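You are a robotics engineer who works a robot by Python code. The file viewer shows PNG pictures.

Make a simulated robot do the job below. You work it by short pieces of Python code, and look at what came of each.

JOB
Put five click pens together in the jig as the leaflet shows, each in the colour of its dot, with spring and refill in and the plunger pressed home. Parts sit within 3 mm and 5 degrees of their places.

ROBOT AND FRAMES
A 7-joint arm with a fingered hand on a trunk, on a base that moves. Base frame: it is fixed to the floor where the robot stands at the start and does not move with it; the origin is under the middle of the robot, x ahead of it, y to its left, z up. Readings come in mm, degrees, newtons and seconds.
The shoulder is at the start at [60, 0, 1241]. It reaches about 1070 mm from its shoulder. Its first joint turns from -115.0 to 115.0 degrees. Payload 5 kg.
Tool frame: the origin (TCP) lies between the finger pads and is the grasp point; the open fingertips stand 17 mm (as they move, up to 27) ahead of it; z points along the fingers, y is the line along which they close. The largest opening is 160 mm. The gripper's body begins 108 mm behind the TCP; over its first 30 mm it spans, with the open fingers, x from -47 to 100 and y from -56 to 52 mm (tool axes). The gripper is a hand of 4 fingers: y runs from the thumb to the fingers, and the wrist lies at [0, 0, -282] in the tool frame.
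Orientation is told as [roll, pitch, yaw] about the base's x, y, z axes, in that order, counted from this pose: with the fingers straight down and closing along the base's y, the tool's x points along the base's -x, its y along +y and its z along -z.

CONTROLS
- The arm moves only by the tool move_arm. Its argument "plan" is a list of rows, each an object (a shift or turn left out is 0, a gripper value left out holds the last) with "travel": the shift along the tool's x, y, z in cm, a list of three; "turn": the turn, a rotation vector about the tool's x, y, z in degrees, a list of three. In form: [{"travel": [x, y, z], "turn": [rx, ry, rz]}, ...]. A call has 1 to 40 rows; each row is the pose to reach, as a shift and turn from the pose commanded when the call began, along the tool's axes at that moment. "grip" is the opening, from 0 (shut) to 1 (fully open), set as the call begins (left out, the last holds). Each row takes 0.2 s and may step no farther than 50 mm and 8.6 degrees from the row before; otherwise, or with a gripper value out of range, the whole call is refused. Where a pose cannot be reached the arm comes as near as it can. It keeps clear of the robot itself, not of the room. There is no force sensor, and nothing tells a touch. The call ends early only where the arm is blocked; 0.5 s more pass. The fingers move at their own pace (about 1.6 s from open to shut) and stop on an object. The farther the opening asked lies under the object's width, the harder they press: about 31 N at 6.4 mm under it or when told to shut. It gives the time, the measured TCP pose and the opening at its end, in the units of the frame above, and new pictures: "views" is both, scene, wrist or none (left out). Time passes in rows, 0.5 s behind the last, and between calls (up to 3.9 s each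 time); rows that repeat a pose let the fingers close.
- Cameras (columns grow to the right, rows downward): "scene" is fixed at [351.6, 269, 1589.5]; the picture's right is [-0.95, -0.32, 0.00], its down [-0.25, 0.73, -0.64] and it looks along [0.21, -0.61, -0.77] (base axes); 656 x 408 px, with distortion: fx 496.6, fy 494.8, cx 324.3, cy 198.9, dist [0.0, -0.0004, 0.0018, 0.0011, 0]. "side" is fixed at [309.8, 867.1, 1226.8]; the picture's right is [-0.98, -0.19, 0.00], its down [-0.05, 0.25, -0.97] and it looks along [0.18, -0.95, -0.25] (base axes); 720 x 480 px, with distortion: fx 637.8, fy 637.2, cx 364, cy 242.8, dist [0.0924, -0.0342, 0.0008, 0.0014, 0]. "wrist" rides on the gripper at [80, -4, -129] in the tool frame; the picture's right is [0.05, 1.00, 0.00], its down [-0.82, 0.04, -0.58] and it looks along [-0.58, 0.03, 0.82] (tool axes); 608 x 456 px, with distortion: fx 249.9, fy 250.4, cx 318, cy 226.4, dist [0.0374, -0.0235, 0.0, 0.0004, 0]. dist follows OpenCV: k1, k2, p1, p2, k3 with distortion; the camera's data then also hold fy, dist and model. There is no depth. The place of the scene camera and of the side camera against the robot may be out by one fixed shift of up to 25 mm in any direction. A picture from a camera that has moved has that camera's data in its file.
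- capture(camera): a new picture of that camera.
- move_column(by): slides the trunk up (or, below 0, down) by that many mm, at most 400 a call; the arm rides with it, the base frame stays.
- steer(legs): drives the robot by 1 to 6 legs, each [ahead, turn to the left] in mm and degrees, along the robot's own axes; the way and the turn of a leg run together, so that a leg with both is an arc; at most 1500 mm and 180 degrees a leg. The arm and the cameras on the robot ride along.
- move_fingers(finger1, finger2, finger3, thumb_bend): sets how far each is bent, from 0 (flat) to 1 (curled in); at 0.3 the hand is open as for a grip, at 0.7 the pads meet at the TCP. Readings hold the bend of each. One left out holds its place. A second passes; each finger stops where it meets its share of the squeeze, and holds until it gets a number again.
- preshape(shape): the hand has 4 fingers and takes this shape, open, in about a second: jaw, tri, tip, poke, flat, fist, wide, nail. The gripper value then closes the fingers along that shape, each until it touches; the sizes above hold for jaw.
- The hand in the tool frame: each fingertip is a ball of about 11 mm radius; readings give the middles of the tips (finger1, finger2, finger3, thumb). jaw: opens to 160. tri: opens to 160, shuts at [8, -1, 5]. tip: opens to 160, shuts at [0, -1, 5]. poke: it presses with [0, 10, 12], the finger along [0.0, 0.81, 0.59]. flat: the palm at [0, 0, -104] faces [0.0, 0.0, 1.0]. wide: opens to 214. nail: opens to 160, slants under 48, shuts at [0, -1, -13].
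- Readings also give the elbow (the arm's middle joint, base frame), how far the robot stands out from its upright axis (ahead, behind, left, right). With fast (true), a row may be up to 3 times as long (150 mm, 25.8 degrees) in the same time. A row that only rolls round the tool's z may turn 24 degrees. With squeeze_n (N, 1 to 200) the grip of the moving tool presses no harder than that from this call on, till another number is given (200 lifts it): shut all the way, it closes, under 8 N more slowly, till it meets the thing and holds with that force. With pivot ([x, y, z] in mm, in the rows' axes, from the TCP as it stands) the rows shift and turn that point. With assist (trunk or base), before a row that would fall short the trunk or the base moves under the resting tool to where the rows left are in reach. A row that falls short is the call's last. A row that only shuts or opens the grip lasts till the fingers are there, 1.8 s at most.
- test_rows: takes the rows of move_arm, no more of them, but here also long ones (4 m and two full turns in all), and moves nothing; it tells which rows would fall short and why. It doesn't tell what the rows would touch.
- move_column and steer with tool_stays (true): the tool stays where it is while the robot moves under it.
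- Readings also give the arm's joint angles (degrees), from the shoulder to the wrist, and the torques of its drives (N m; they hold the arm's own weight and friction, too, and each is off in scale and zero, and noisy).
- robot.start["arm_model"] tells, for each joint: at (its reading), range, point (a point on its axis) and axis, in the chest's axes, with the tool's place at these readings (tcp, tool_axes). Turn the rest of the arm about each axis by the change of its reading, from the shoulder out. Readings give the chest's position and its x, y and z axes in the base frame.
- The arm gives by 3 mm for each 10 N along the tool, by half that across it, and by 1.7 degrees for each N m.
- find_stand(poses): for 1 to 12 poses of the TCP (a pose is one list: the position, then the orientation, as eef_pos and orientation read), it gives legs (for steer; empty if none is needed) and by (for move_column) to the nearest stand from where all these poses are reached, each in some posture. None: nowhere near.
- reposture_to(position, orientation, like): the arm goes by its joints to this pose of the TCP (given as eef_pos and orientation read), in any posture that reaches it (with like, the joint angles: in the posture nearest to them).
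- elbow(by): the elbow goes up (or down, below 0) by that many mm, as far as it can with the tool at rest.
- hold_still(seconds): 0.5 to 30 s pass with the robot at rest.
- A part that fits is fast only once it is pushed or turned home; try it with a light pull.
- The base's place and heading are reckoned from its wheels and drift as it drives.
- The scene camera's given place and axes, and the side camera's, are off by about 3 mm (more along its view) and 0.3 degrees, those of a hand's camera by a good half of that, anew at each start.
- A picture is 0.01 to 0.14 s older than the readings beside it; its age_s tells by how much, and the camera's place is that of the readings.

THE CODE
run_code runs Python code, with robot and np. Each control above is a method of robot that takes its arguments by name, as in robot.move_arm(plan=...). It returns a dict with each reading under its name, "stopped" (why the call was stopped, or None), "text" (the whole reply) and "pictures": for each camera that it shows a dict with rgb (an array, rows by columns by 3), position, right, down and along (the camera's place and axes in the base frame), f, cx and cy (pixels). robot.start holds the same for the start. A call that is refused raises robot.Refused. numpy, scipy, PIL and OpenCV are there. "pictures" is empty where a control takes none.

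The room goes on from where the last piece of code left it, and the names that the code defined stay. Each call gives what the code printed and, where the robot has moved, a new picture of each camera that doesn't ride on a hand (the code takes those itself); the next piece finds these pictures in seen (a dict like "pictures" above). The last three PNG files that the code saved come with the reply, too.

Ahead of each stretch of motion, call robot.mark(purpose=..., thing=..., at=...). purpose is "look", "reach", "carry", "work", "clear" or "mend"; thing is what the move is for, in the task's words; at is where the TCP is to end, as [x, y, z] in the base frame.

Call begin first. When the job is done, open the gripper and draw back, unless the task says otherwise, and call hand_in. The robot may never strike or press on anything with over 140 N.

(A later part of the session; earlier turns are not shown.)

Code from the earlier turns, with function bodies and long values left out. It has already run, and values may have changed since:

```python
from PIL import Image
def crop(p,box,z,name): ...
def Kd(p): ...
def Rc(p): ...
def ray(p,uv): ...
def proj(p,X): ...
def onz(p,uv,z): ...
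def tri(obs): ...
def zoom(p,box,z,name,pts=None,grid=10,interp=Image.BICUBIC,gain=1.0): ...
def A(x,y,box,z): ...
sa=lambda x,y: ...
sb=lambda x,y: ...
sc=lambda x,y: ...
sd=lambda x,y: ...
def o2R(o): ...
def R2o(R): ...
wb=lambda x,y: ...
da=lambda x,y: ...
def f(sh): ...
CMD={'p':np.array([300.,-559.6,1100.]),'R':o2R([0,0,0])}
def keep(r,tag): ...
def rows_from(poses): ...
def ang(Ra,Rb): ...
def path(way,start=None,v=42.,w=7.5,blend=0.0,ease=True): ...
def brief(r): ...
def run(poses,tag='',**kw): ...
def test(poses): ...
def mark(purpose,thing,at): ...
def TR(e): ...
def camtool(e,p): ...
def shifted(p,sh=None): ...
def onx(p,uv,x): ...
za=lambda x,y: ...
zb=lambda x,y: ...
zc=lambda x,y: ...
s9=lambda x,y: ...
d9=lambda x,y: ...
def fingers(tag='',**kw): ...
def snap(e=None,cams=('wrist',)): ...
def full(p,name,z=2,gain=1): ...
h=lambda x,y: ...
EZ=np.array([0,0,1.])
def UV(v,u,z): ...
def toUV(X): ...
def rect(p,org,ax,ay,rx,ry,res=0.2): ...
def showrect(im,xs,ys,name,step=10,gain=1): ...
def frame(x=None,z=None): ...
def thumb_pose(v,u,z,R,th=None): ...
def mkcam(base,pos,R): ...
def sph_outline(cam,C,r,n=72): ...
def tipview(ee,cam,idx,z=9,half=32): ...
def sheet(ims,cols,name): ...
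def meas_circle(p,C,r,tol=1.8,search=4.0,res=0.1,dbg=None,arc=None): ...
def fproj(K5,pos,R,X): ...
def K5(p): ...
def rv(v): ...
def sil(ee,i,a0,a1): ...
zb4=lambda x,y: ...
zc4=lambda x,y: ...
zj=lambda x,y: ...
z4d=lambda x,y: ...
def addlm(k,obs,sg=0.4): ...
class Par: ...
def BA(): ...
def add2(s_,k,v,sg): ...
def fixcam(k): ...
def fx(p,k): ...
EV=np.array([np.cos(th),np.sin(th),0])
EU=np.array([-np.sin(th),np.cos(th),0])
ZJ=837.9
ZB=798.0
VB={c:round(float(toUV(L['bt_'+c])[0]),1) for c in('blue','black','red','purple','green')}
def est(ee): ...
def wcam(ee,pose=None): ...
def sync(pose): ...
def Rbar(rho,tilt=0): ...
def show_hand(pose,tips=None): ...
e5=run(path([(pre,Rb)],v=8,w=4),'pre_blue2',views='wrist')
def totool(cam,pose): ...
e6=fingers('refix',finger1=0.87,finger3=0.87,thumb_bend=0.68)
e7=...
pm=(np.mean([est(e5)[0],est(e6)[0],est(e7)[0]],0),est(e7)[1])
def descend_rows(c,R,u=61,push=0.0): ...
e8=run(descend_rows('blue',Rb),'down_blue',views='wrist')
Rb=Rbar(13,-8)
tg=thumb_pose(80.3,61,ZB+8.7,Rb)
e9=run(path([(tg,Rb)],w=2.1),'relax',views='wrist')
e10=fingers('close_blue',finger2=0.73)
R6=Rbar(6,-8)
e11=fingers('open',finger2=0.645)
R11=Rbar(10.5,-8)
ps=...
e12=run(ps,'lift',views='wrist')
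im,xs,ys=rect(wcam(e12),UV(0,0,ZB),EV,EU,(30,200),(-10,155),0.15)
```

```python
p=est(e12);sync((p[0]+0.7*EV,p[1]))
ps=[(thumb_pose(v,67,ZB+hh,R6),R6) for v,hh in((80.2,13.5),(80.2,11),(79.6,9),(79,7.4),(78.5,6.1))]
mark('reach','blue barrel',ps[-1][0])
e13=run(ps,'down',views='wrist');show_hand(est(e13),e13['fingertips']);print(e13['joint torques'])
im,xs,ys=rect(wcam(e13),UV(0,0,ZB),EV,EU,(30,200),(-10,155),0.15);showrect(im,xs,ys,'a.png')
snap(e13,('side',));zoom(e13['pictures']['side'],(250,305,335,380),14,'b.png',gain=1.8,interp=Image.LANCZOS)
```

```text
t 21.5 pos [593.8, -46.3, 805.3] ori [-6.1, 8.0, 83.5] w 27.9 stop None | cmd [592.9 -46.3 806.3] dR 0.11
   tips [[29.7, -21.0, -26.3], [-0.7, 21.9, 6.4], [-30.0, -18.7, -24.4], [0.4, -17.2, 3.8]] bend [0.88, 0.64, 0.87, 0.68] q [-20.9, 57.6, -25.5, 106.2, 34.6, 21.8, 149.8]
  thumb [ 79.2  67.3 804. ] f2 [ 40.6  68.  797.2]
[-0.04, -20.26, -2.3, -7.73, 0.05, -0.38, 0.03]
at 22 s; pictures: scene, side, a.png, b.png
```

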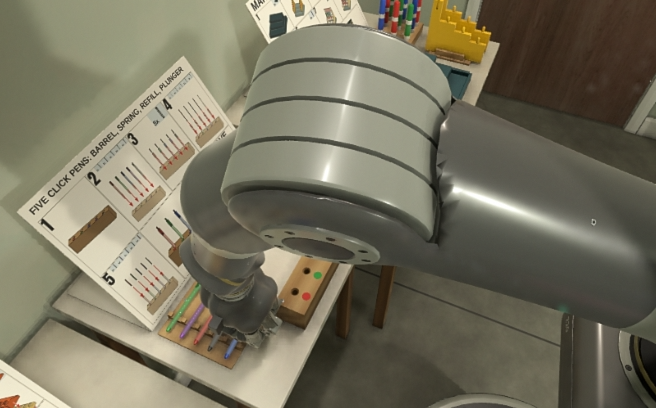

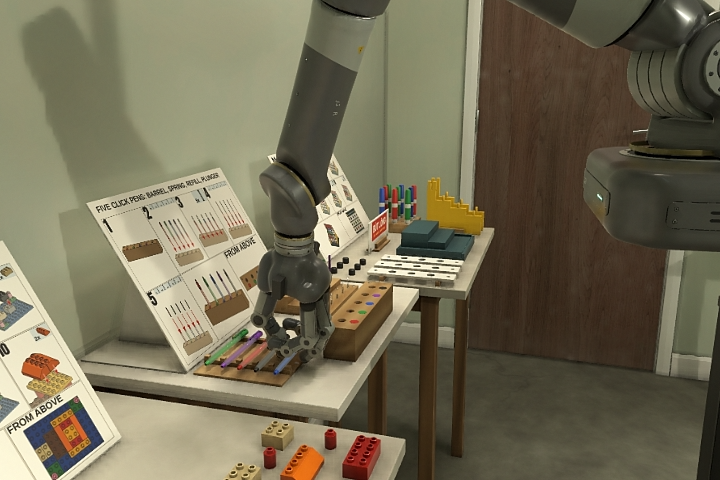

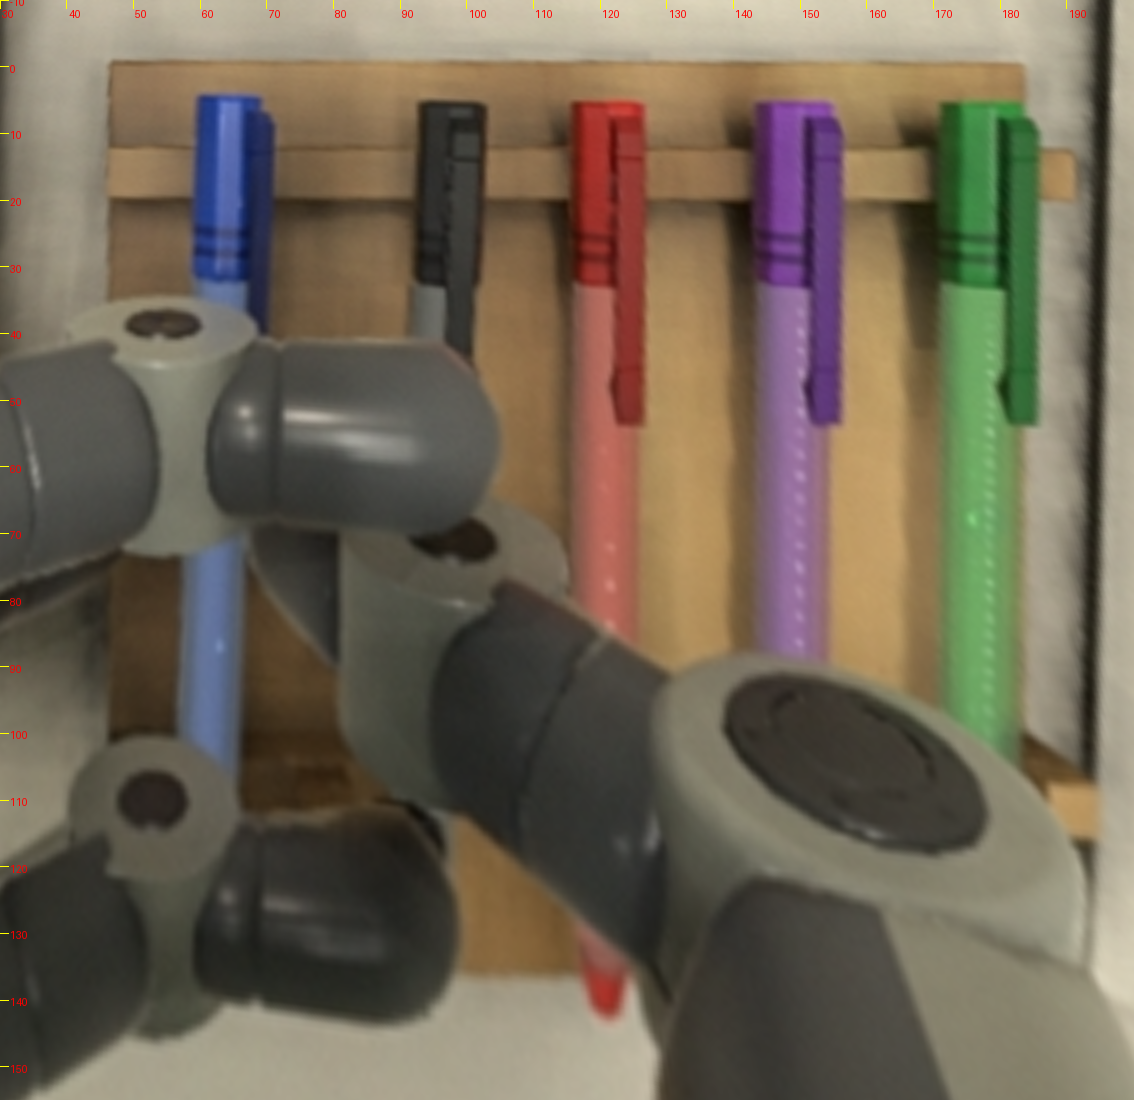

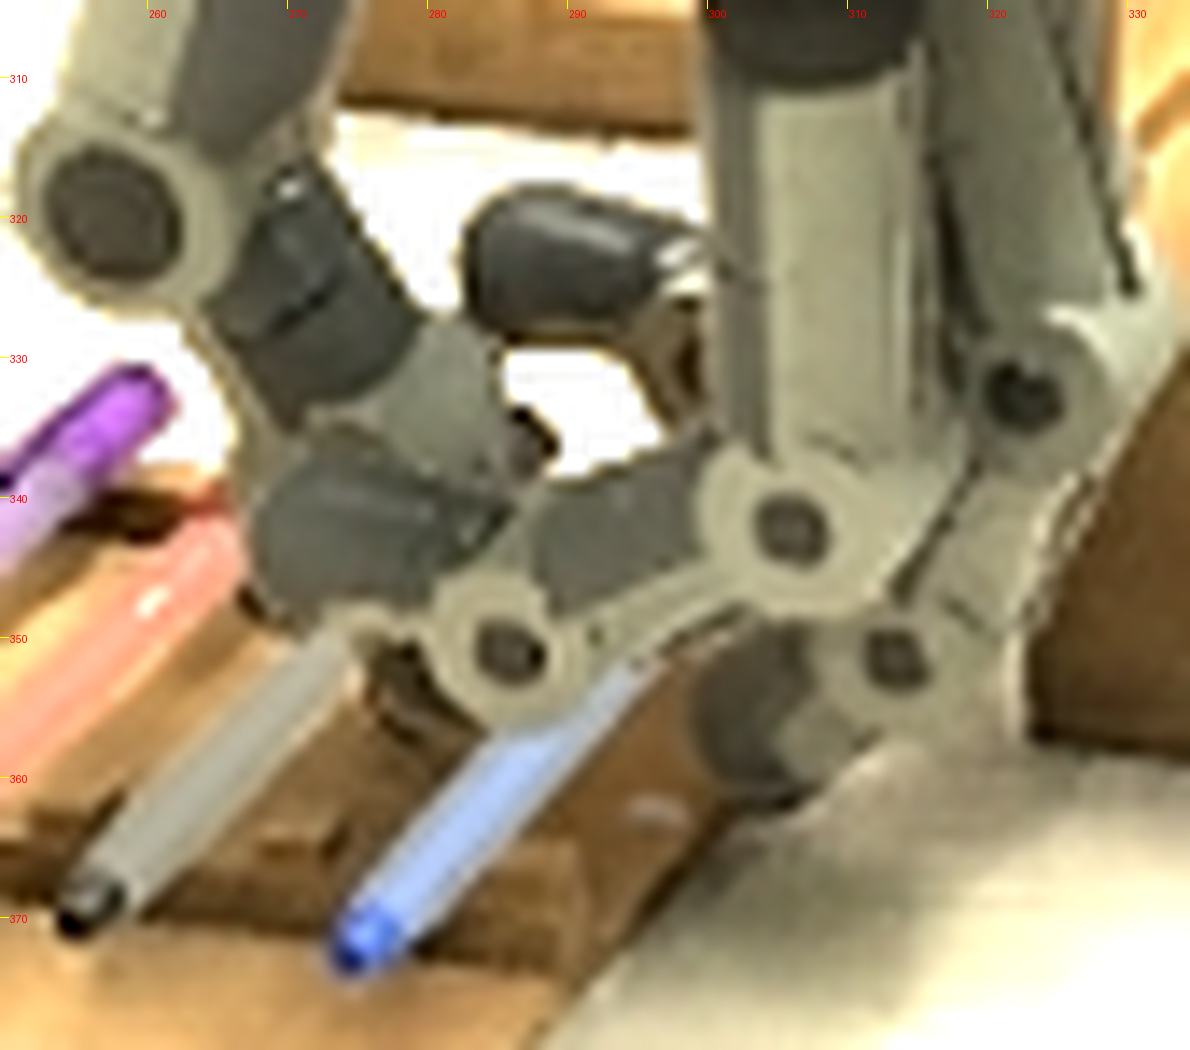

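```python
e14=fingers('close_blue',finger2=0.72);show_hand(est(e14),e14['fingertips']);print(e14['joint torques'])
sep=np.linalg.norm(np.array(e14['fingertips'][1])-e14['fingertips'][3]);print('sep',sep)
snap(e14,('wrist','side'))
im,xs,ys=rect(wcam(e14),UV(0,0,ZB),EV,EU,(30,200),(-10,155),0.15);showrect(im,xs,ys,'a.png')
zoom(e14['pictures']['side'],(250,305,335,380),14,'b.png',gain=1.8,interp=Image.LANCZOS)
# candidates for the upright pose
def Rins(Rgrip,axis_now,psi):
    """turn that stands the barrel (tip along axis_now) upright with the fingers pointing psi degrees from straight away"""
    a=Rgrip.T@axis_now;a/=np.linalg.norm(a)
    zt=np.array([0,0,1.])-a[2]*a;zt/=np.linalg.norm(zt)
    d=np.cos(np.radians(psi))*EV+np.sin(np.radians(psi))*EU
    return np.array([-EZ,d,np.cross(-EZ,d)]).T@np.array([a,zt,np.cross(a,zt)])
for psi in(0,-20,-45):
    Ri=Rins(CMD['R'],EU,psi)
    ps=path([(CMD['p']+[0,0,40],CMD['R']),(UV(0,-92,ZJ+76+15),Ri)]);print(psi,len(ps),np.round(R2o(Ri)));test(ps)
```

```text
t 22.4 pos [592.3, -45.4, 805.2] ori [-6.0, 7.9, 83.5] w 27.9 stop None | cmd [592.9 -46.3 806.3] dR 0.12
   tips [[29.7, -21.0, -26.3], [0.0, 18.5, 7.1], [-30.0, -18.7, -24.4], [0.4, -17.2, 3.8]] bend [0.88, 0.66, 0.87, 0.68] q [-20.9, 57.6, -25.5, 106.2, 34.6, 22.0, 149.8]
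  thumb [ 77.9  67.5 803.3] f2 [ 42.7  67.4 796.3]
[1.44, -20.88, -3.41, -10.48, 0.05, -0.91, -0.1]
sep 35.854427899493814
0 18 [180.  82.  -6.]
every row is in reach
-20 17 [180.  82. -26.]
would fall short: row 15, 16, 17 (row 15: joint 7 at its end (1 is at the shoulder); short by 5.0 mm and 3.0 degrees; another posture of the arm reaches the last pose; with assist the robot looks for a place from which the rows are in reach)
-45 15 [180.  82. -51.]
would fall short: row 11, 12, 13, 14, 15 (row 11: the arm would meet the robot's body; short by 15.0 mm and 7.0 degrees; another posture of the arm reaches the last pose; with assist the robot looks for a place from which the rows are in reach)
at 22 s; pictures: scene, side, a.png, b.png
```

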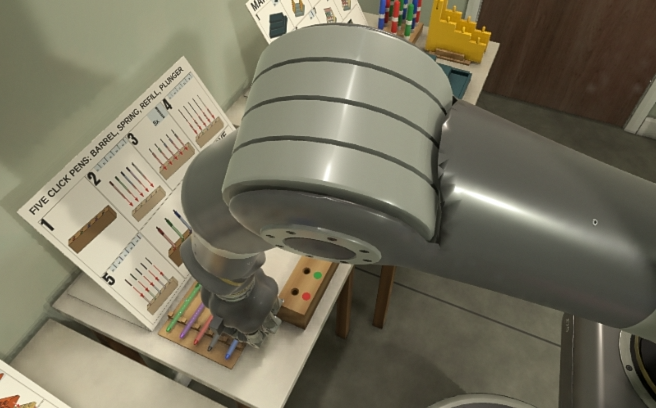

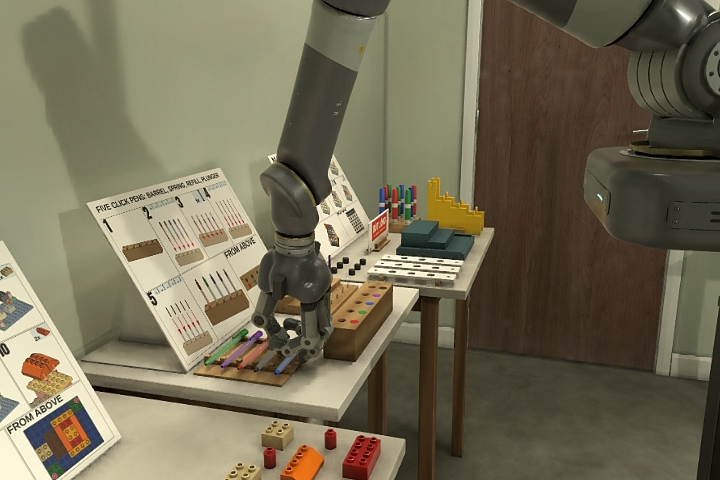

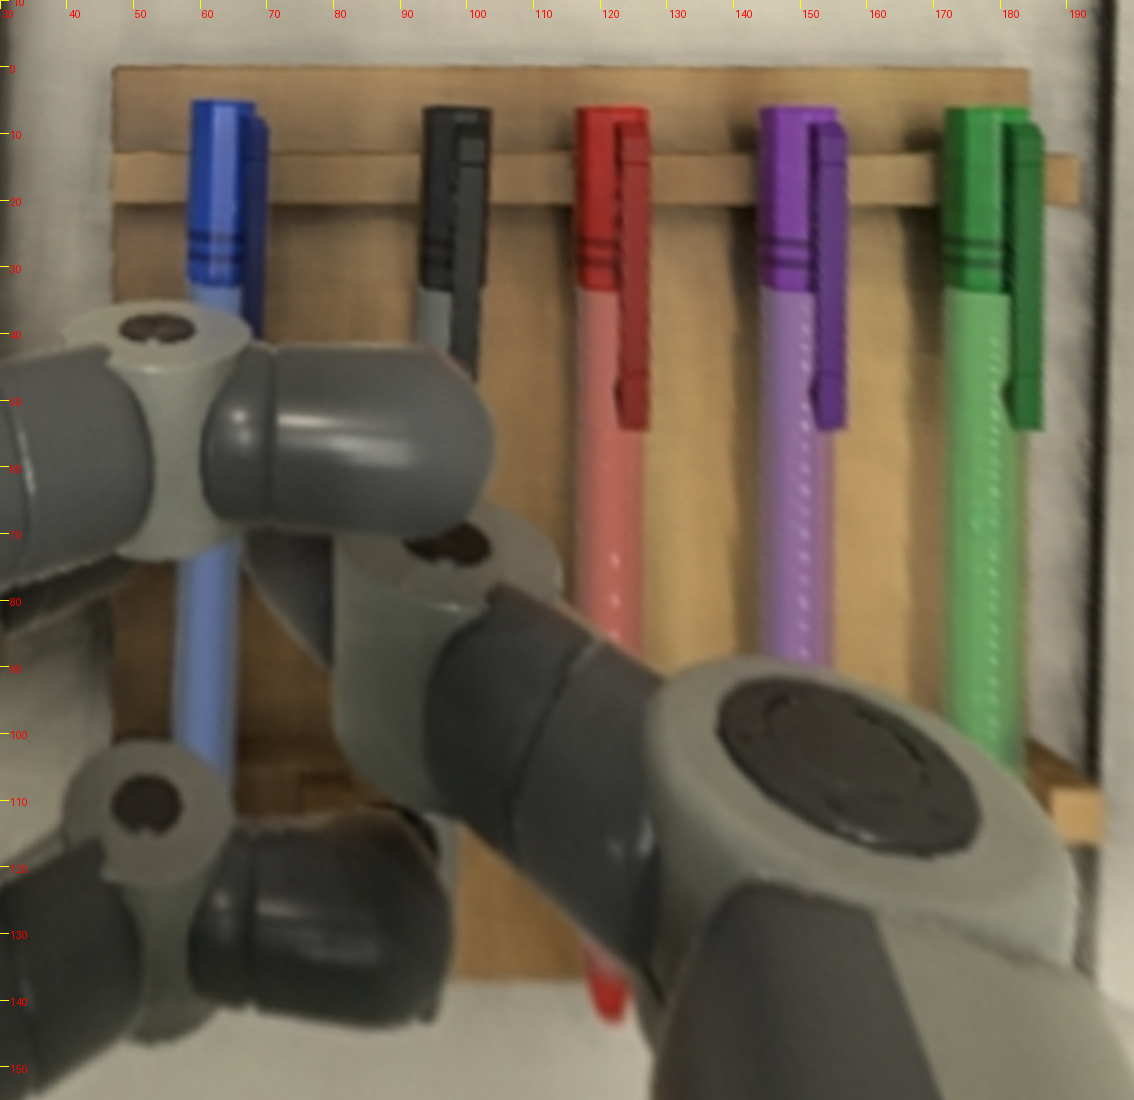

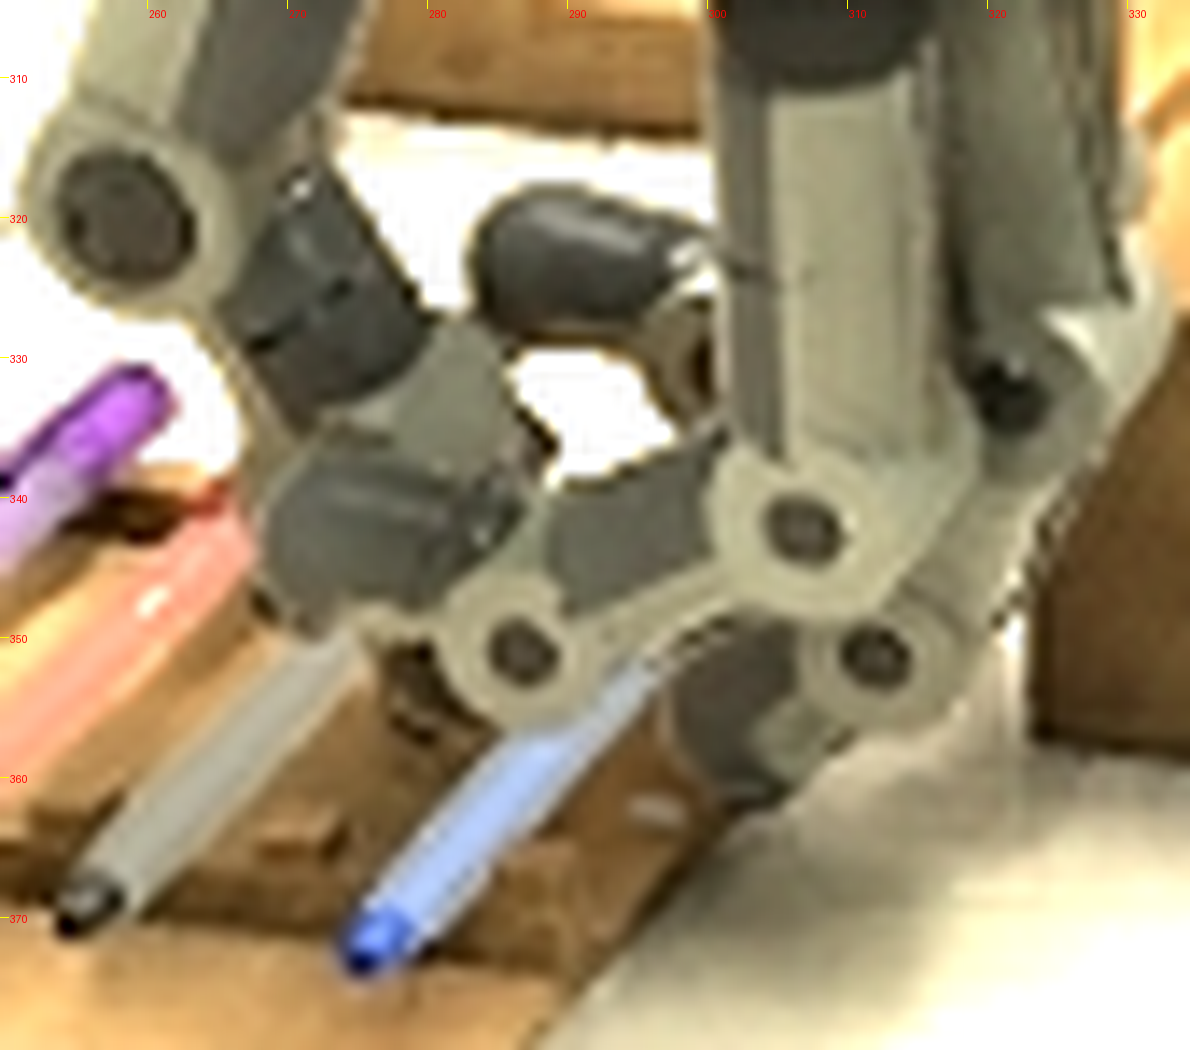

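```python
def sepof(ee): return float(np.linalg.norm(np.array(ee['fingertips'][1])-ee['fingertips'][3]))
tg=CMD['p']+np.array([0,0,1.8])-0.4*EV
e15=run([(tg,CMD['R']),(tg,CMD['R'])],'up2',views='wrist');show_hand(est(e15),e15['fingertips']);print(e15['joint torques'],sepof(e15))
snap(e15,('side',))
im,xs,ys=rect(wcam(e15),UV(0,0,ZB),EV,EU,(30,200),(-10,155),0.15);showrect(im,xs,ys,'a.png')
zoom(e15['pictures']['side'],(250,305,335,380),14,'b.png',gain=1.8,interp=Image.LANCZOS)
```

```text
t 22.9 pos [592.8, -45.6, 807.8] ori [-6.1, 7.9, 83.5] w 27.9 stop None | cmd [592.5 -46.3 808.1] dR 0.12
   tips [[29.7, -21.0, -26.3], [-0.1, 13.5, 5.1], [-30.0, -18.7, -24.4], [0.4, -17.2, 3.8]] bend [0.88, 0.69, 0.87, 0.68] q [-20.9, 57.4, -25.6, 106.3, 34.5, 22.0, 149.7]
  thumb [ 79.3  67.1 806.5] f2 [ 48.9  67.3 801.9]
[0.16, -19.32, -2.37, -9.21, 0.1, -0.19, -0.04] 30.73157984874842
at 23 s; pictures: scene, side, a.png, b.png
```

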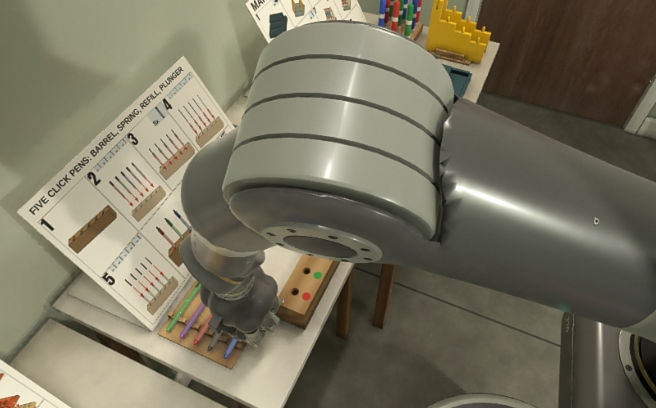

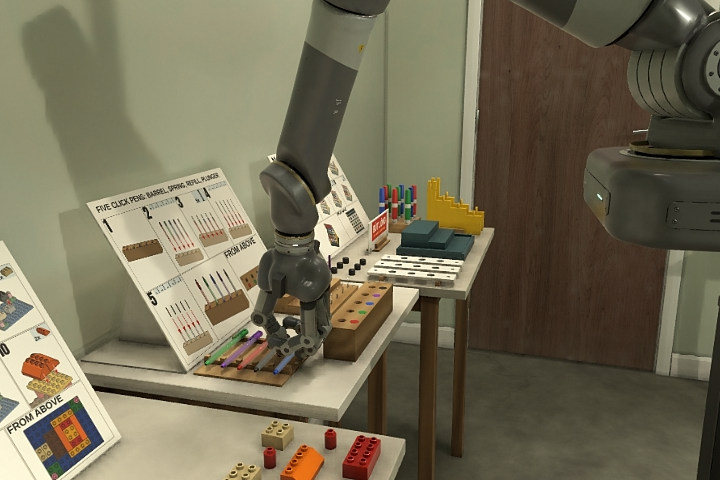

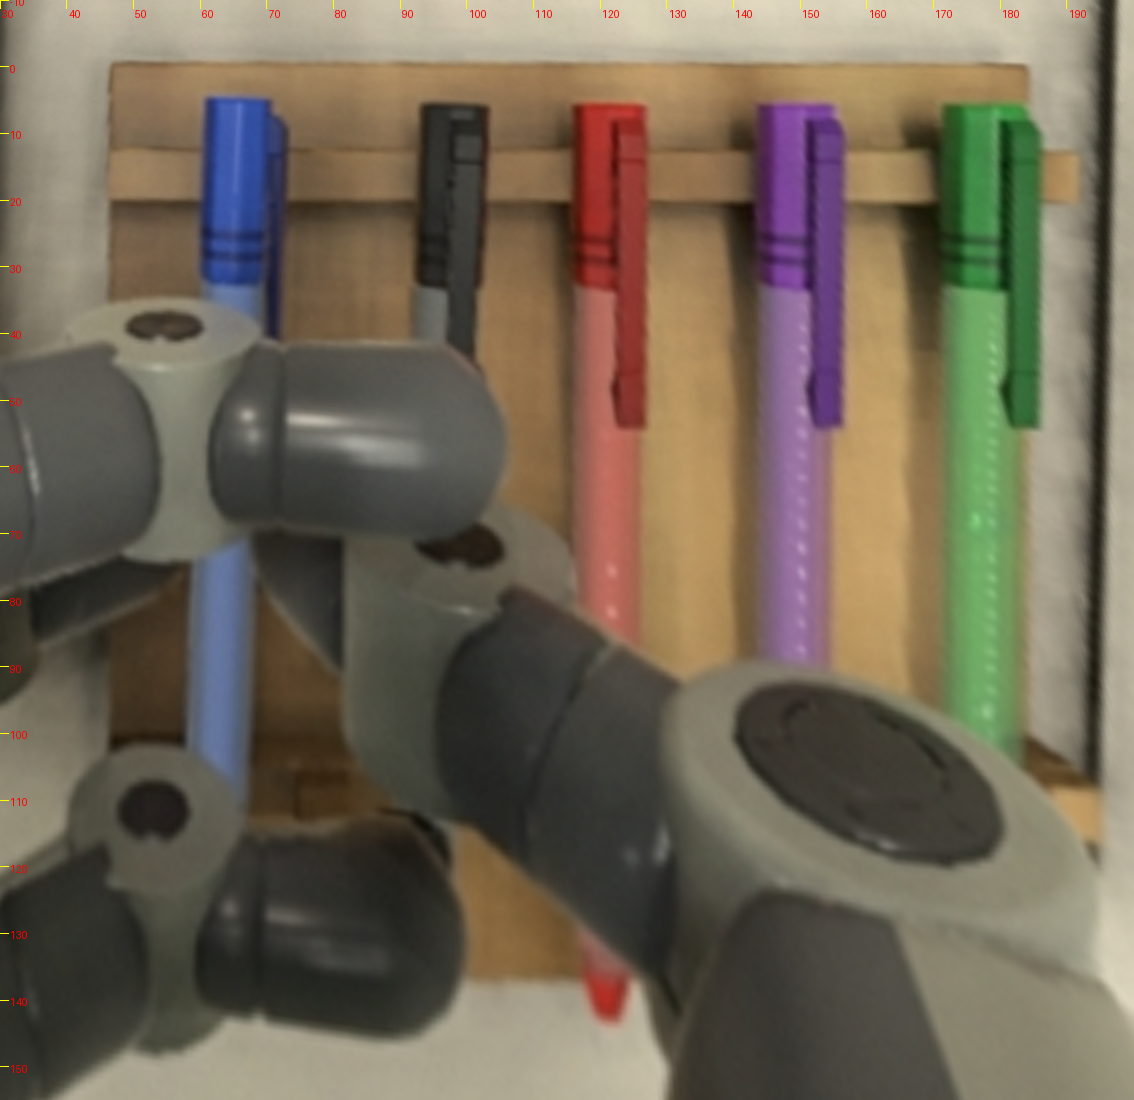

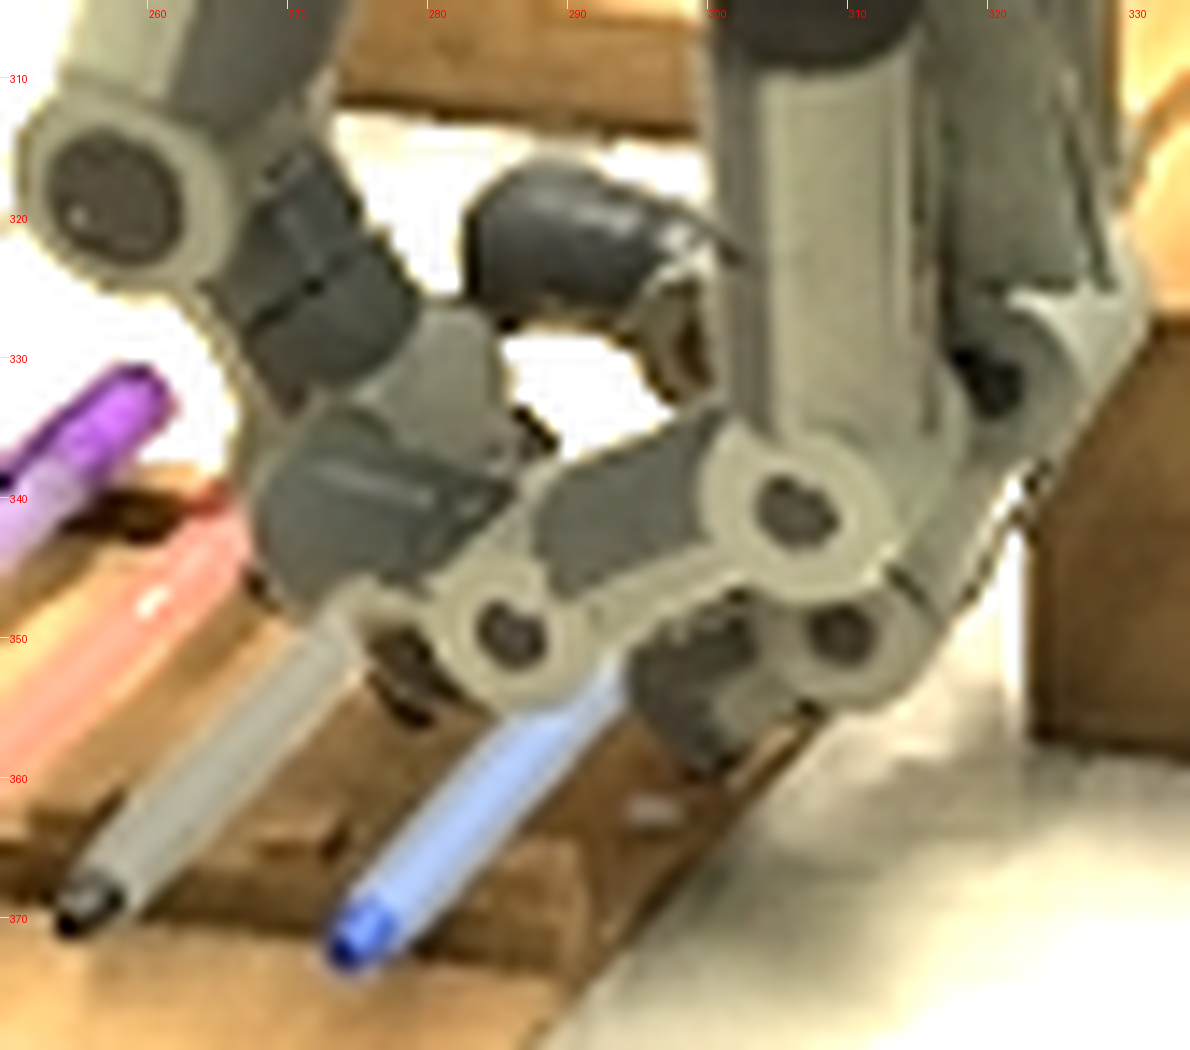

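```python
Rg=CMD['R'].copy();pg=CMD['p'].copy()
Ri=Rins(Rg,EU,0)
mark('carry','blue barrel',UV(0,-92,ZJ+55))
e16=run([(pg+[0,0,z],Rg) for z in(4,12,24,38,48)],'lift_blue',views='wrist');print(sepof(e16))
snap(e16,('side','scene'))
full(e16['pictures']['wrist'],'a.png')
zoom(e16['pictures']['side'],(240,270,345,380),11,'b.png',gain=1.5,interp=Image.LANCZOS)
```

```text
t 24.4 pos [593.2, -46.6, 854.3] ori [-6.1, 8.0, 83.6] w 27.9 stop None | cmd [592.5 -46.3 856.1] dR 0.21
   tips [[29.7, -21.0, -26.3], [0.6, 12.4, 4.7], [-30.0, -18.7, -24.4], [0.4, -17.2, 3.8]] bend [0.88, 0.7, 0.87, 0.68] q [-24.2, 52.3, -29.8, 108.7, 31.7, 26.6, 149.6]
29.614354627443767
at 24 s; pictures: scene, side, a.png, b.png
```

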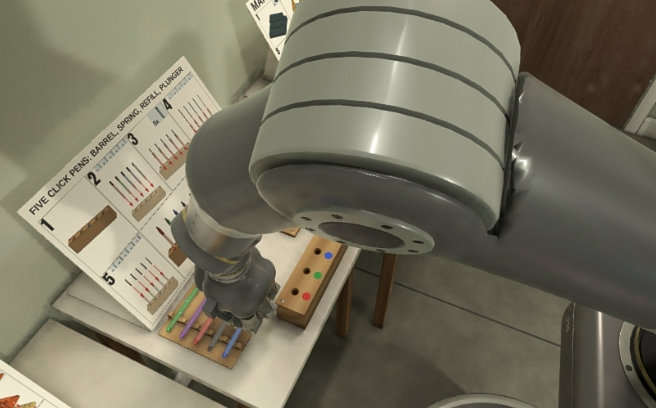

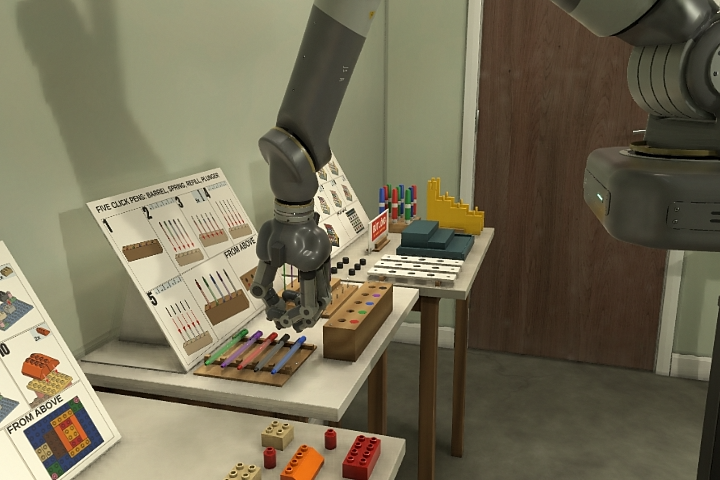

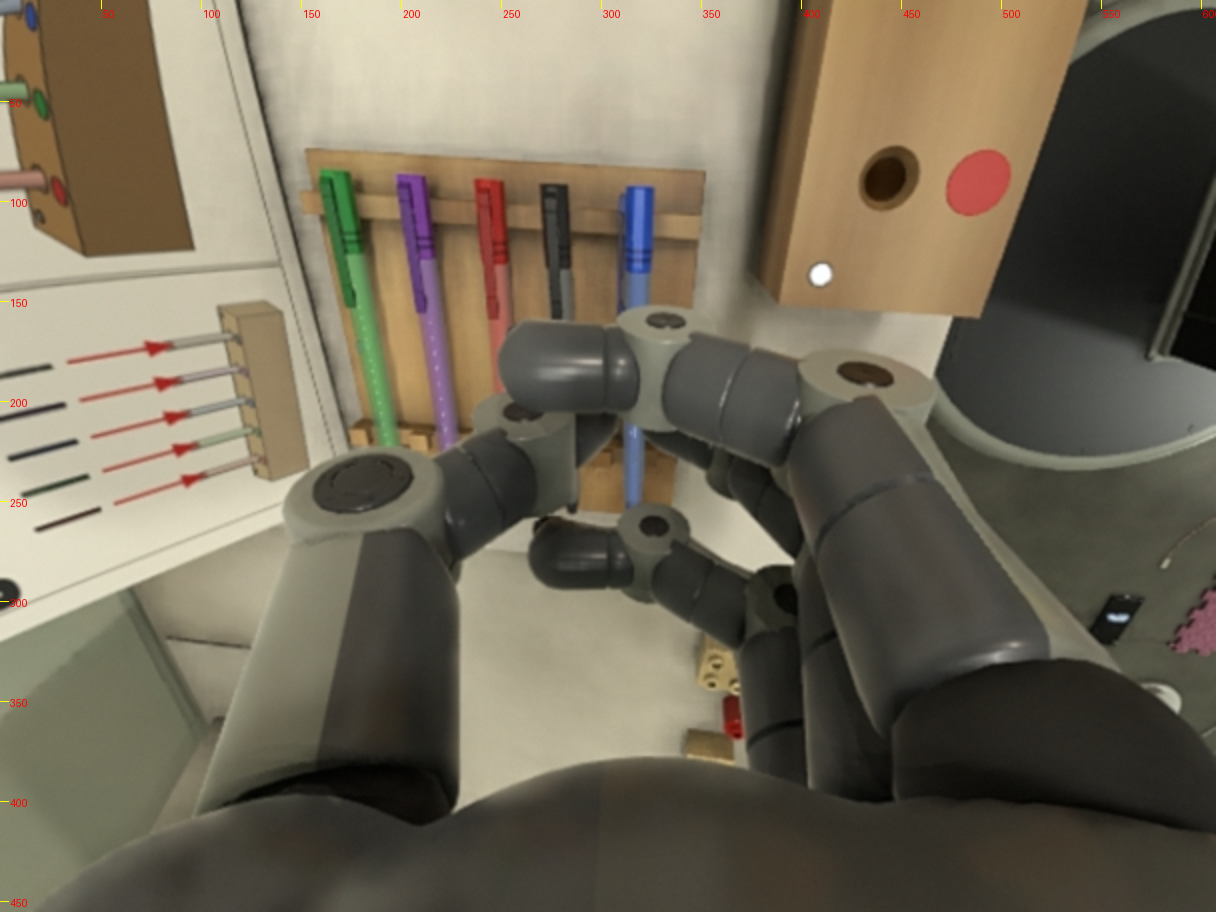

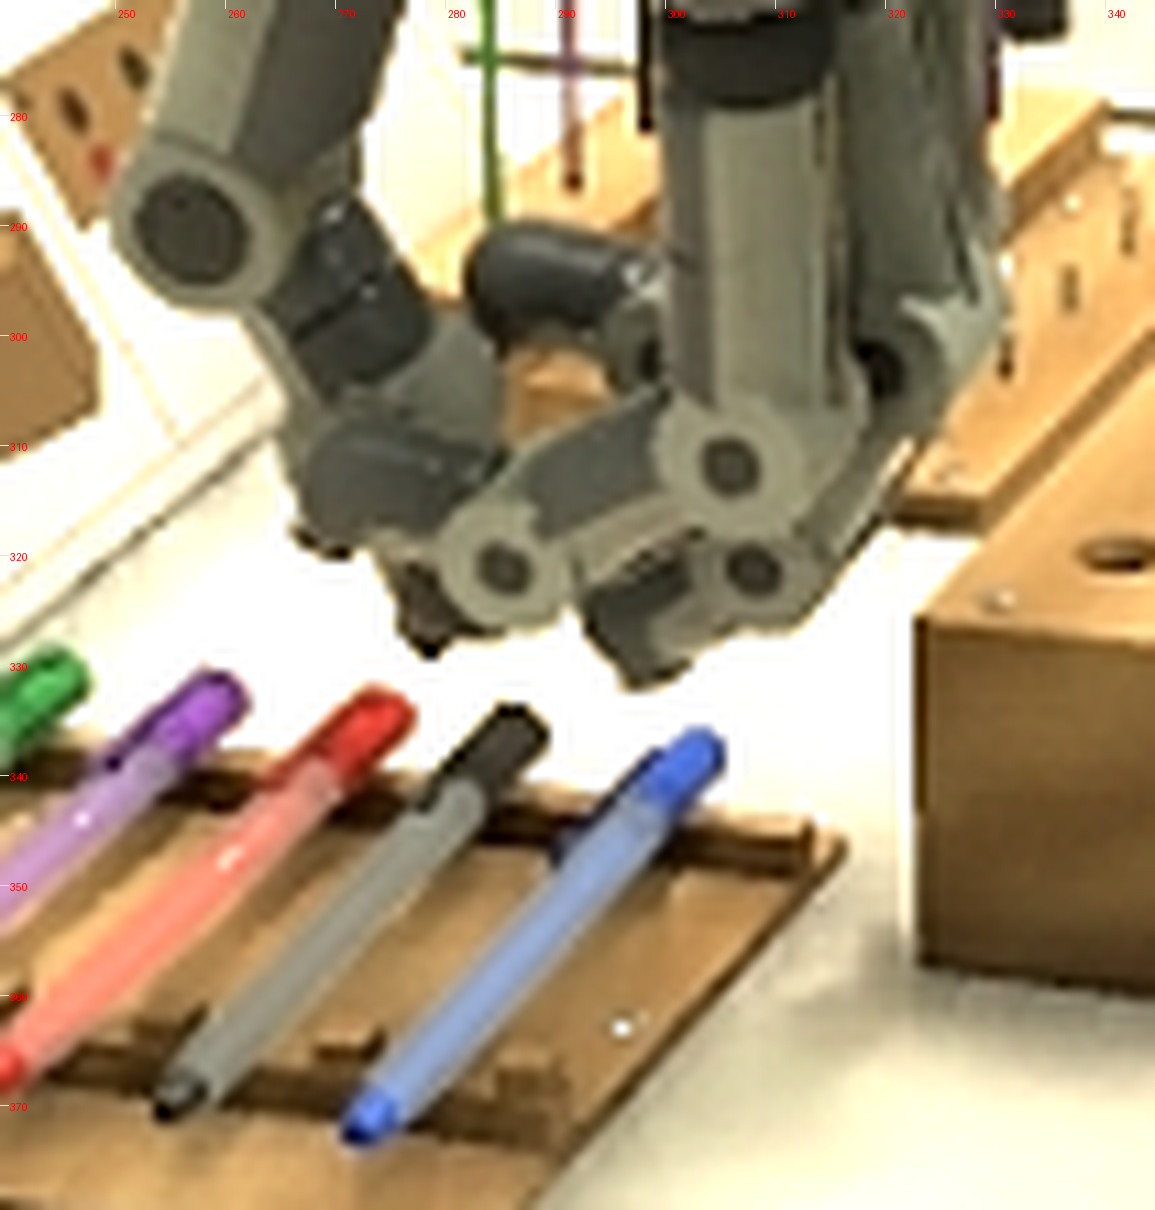

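```python
def rackview(ee,name='a.png',pose=None):
    im,xs,ys=rect(wcam(ee,pose),UV(0,0,ZB),EV,EU,(30,200),(-10,155),0.15);showrect(im,xs,ys,name);return im,xs,ys
R2=Rbar(2,-8)
mark('mend','blue barrel',thumb_pose(78,67,ZB+4,R2))
e17=fingers('open',finger2=0.66)
e18=run(path([(thumb_pose(80.3,67,ZB+15,R2),R2)],v=14),'pre',views='wrist');show_hand(est(e18),e18['fingertips'])
rackview(e18)
```

```text
t 25.2 pos [592.8, -46.5, 855.7] ori [-6.1, 8.0, 83.6] w 27.9 stop None | cmd [592.5 -46.3 856.1] dR 0.21
   tips [[29.7, -21.0, -26.3], [0.5, 17.7, 6.5], [-30.0, -18.7, -24.4], [0.4, -17.2, 3.8]] bend [0.88, 0.66, 0.87, 0.68] q [-24.3, 52.2, -29.9, 108.7, 31.5, 26.8, 149.6]
t 26.5 pos [595.5, -47.6, 814.7] ori [-2.2, 7.9, 84.1] w 27.9 stop None | cmd [594.9 -46.5 816.4] dR 0.26
   tips [[29.7, -21.0, -26.3], [0.5, 17.7, 6.5], [-30.0, -18.7, -24.4], [0.4, -17.2, 3.8]] bend [0.88, 0.66, 0.87, 0.68] q [-22.6, 58.7, -29.1, 102.8, 30.6, 31.1, 149.2]
  thumb [ 81.6  65.9 811.7] f2 [ 46.8  65.4 807.7]
at 26 s; pictures: scene, side, a.png
```

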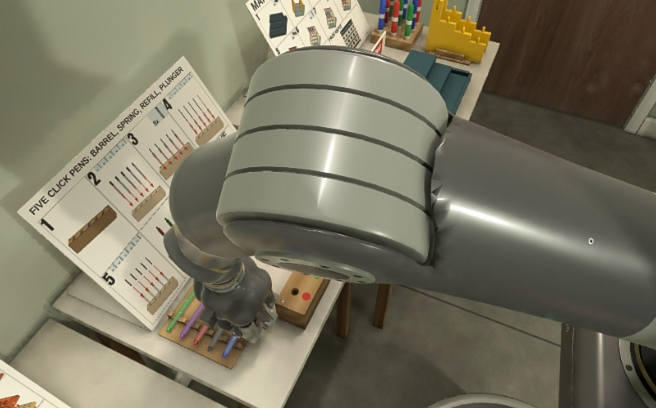

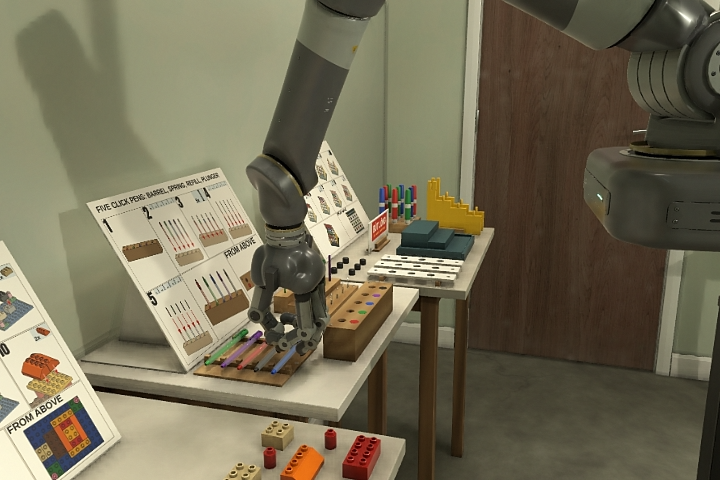

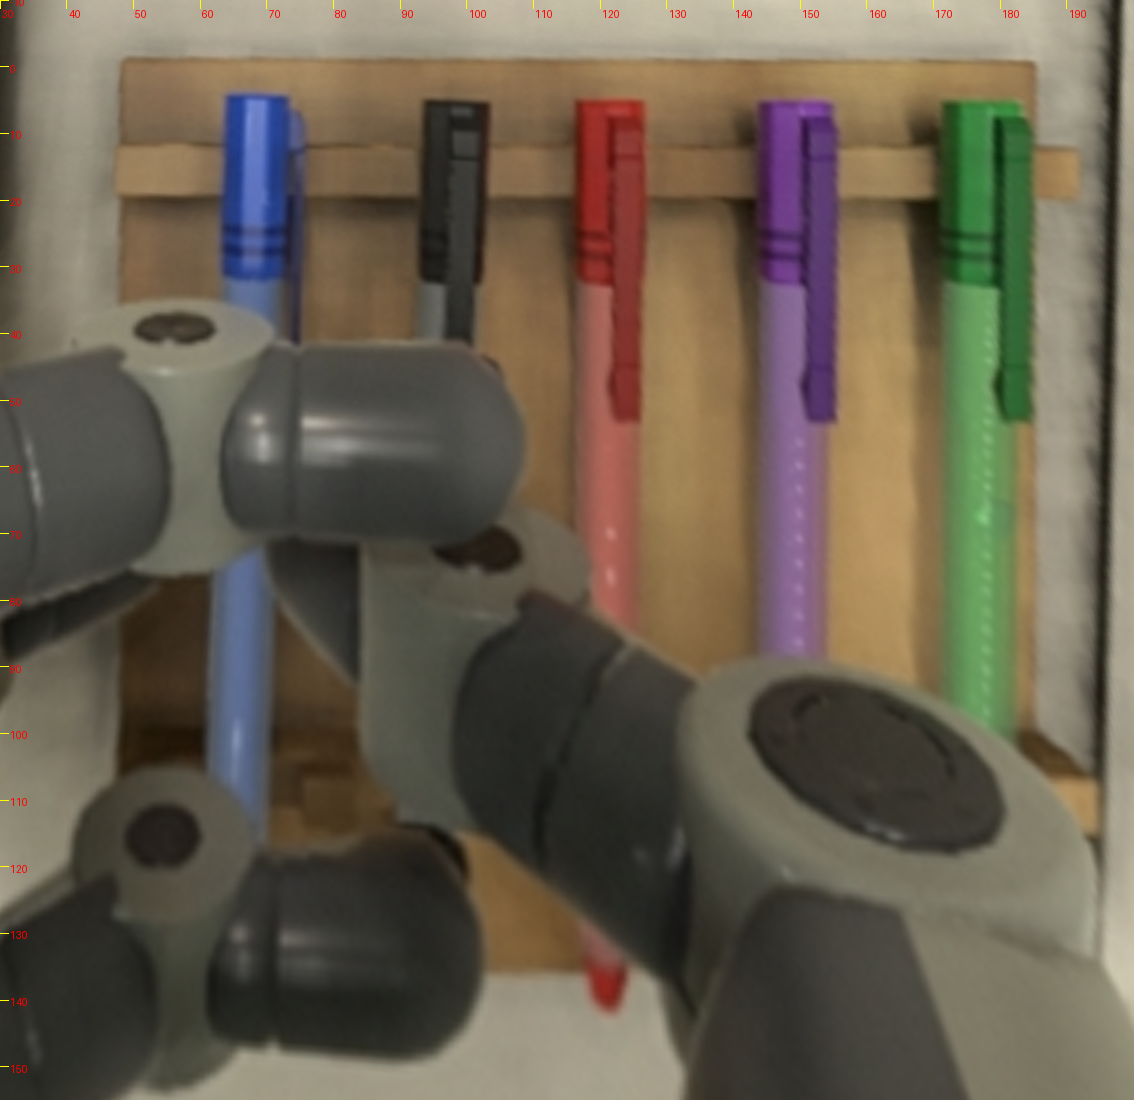

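```python
p=est(e18);sync(((p[0]*2+CMD['p'])/3-0.2*EV,p[1]))
ps=[(thumb_pose(v,67,ZB+hh,R2),R2) for v,hh in((80.8,11.5),(80.1,9.3),(79.2,7.2),(78.4,5.4),(77.9,4.3))]
e19=run(ps,'down',views='wrist');show_hand(est(e19),e19['fingertips']);print(e19['joint torques'])
e20=fingers('close_blue',finger2=0.73);snap(e20,('wrist','side'));show_hand(est(e20),e20['fingertips']);print(e20['joint torques'],sepof(e20))
rackview(e20)
zoom(e20['pictures']['side'],(250,305,335,380),14,'b.png',gain=1.8,interp=Image.LANCZOS)
```

```text
t 27.8 pos [592.4, -44.3, 806.2] ori [-1.9, 8.2, 84.0] w 27.9 stop None | cmd [592.5 -46.3 805.7] dR 0.24
   tips [[29.7, -21.0, -26.3], [0.5, 17.7, 6.5], [-30.0, -18.7, -24.4], [0.4, -17.2, 3.8]] bend [0.88, 0.66, 0.87, 0.68] q [-22.8, 59.9, -28.9, 102.3, 31.0, 30.9, 149.4]
  thumb [ 78.6  68.4 803.4] f2 [ 43.8  67.9 799.7]
[-0.04, -19.4, -3.32, -8.49, -0.01, -0.29, 0.09]
t 29.0 pos [592.5, -44.3, 806.4] ori [-1.9, 8.2, 84.1] w 27.5 stop None | cmd [592.5 -46.3 805.7] dR 0.26
   tips [[29.7, -21.0, -26.3], [0.3, 8.3, 3.7], [-30.0, -18.7, -24.4], [0.1, -18.2, 4.5]] bend [0.88, 0.72, 0.87, 0.67] q [-22.8, 59.9, -28.9, 102.3, 31.0, 30.9, 149.4]
  thumb [ 79.7  68.7 802.9] f2 [ 53.2  68.5 802.9]
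[-0.46, -20.33, -2.63, -8.15, -0.04, -0.23, 0.01] 26.51282708426244
at 29 s; pictures: scene, side, a.png, b.png
```

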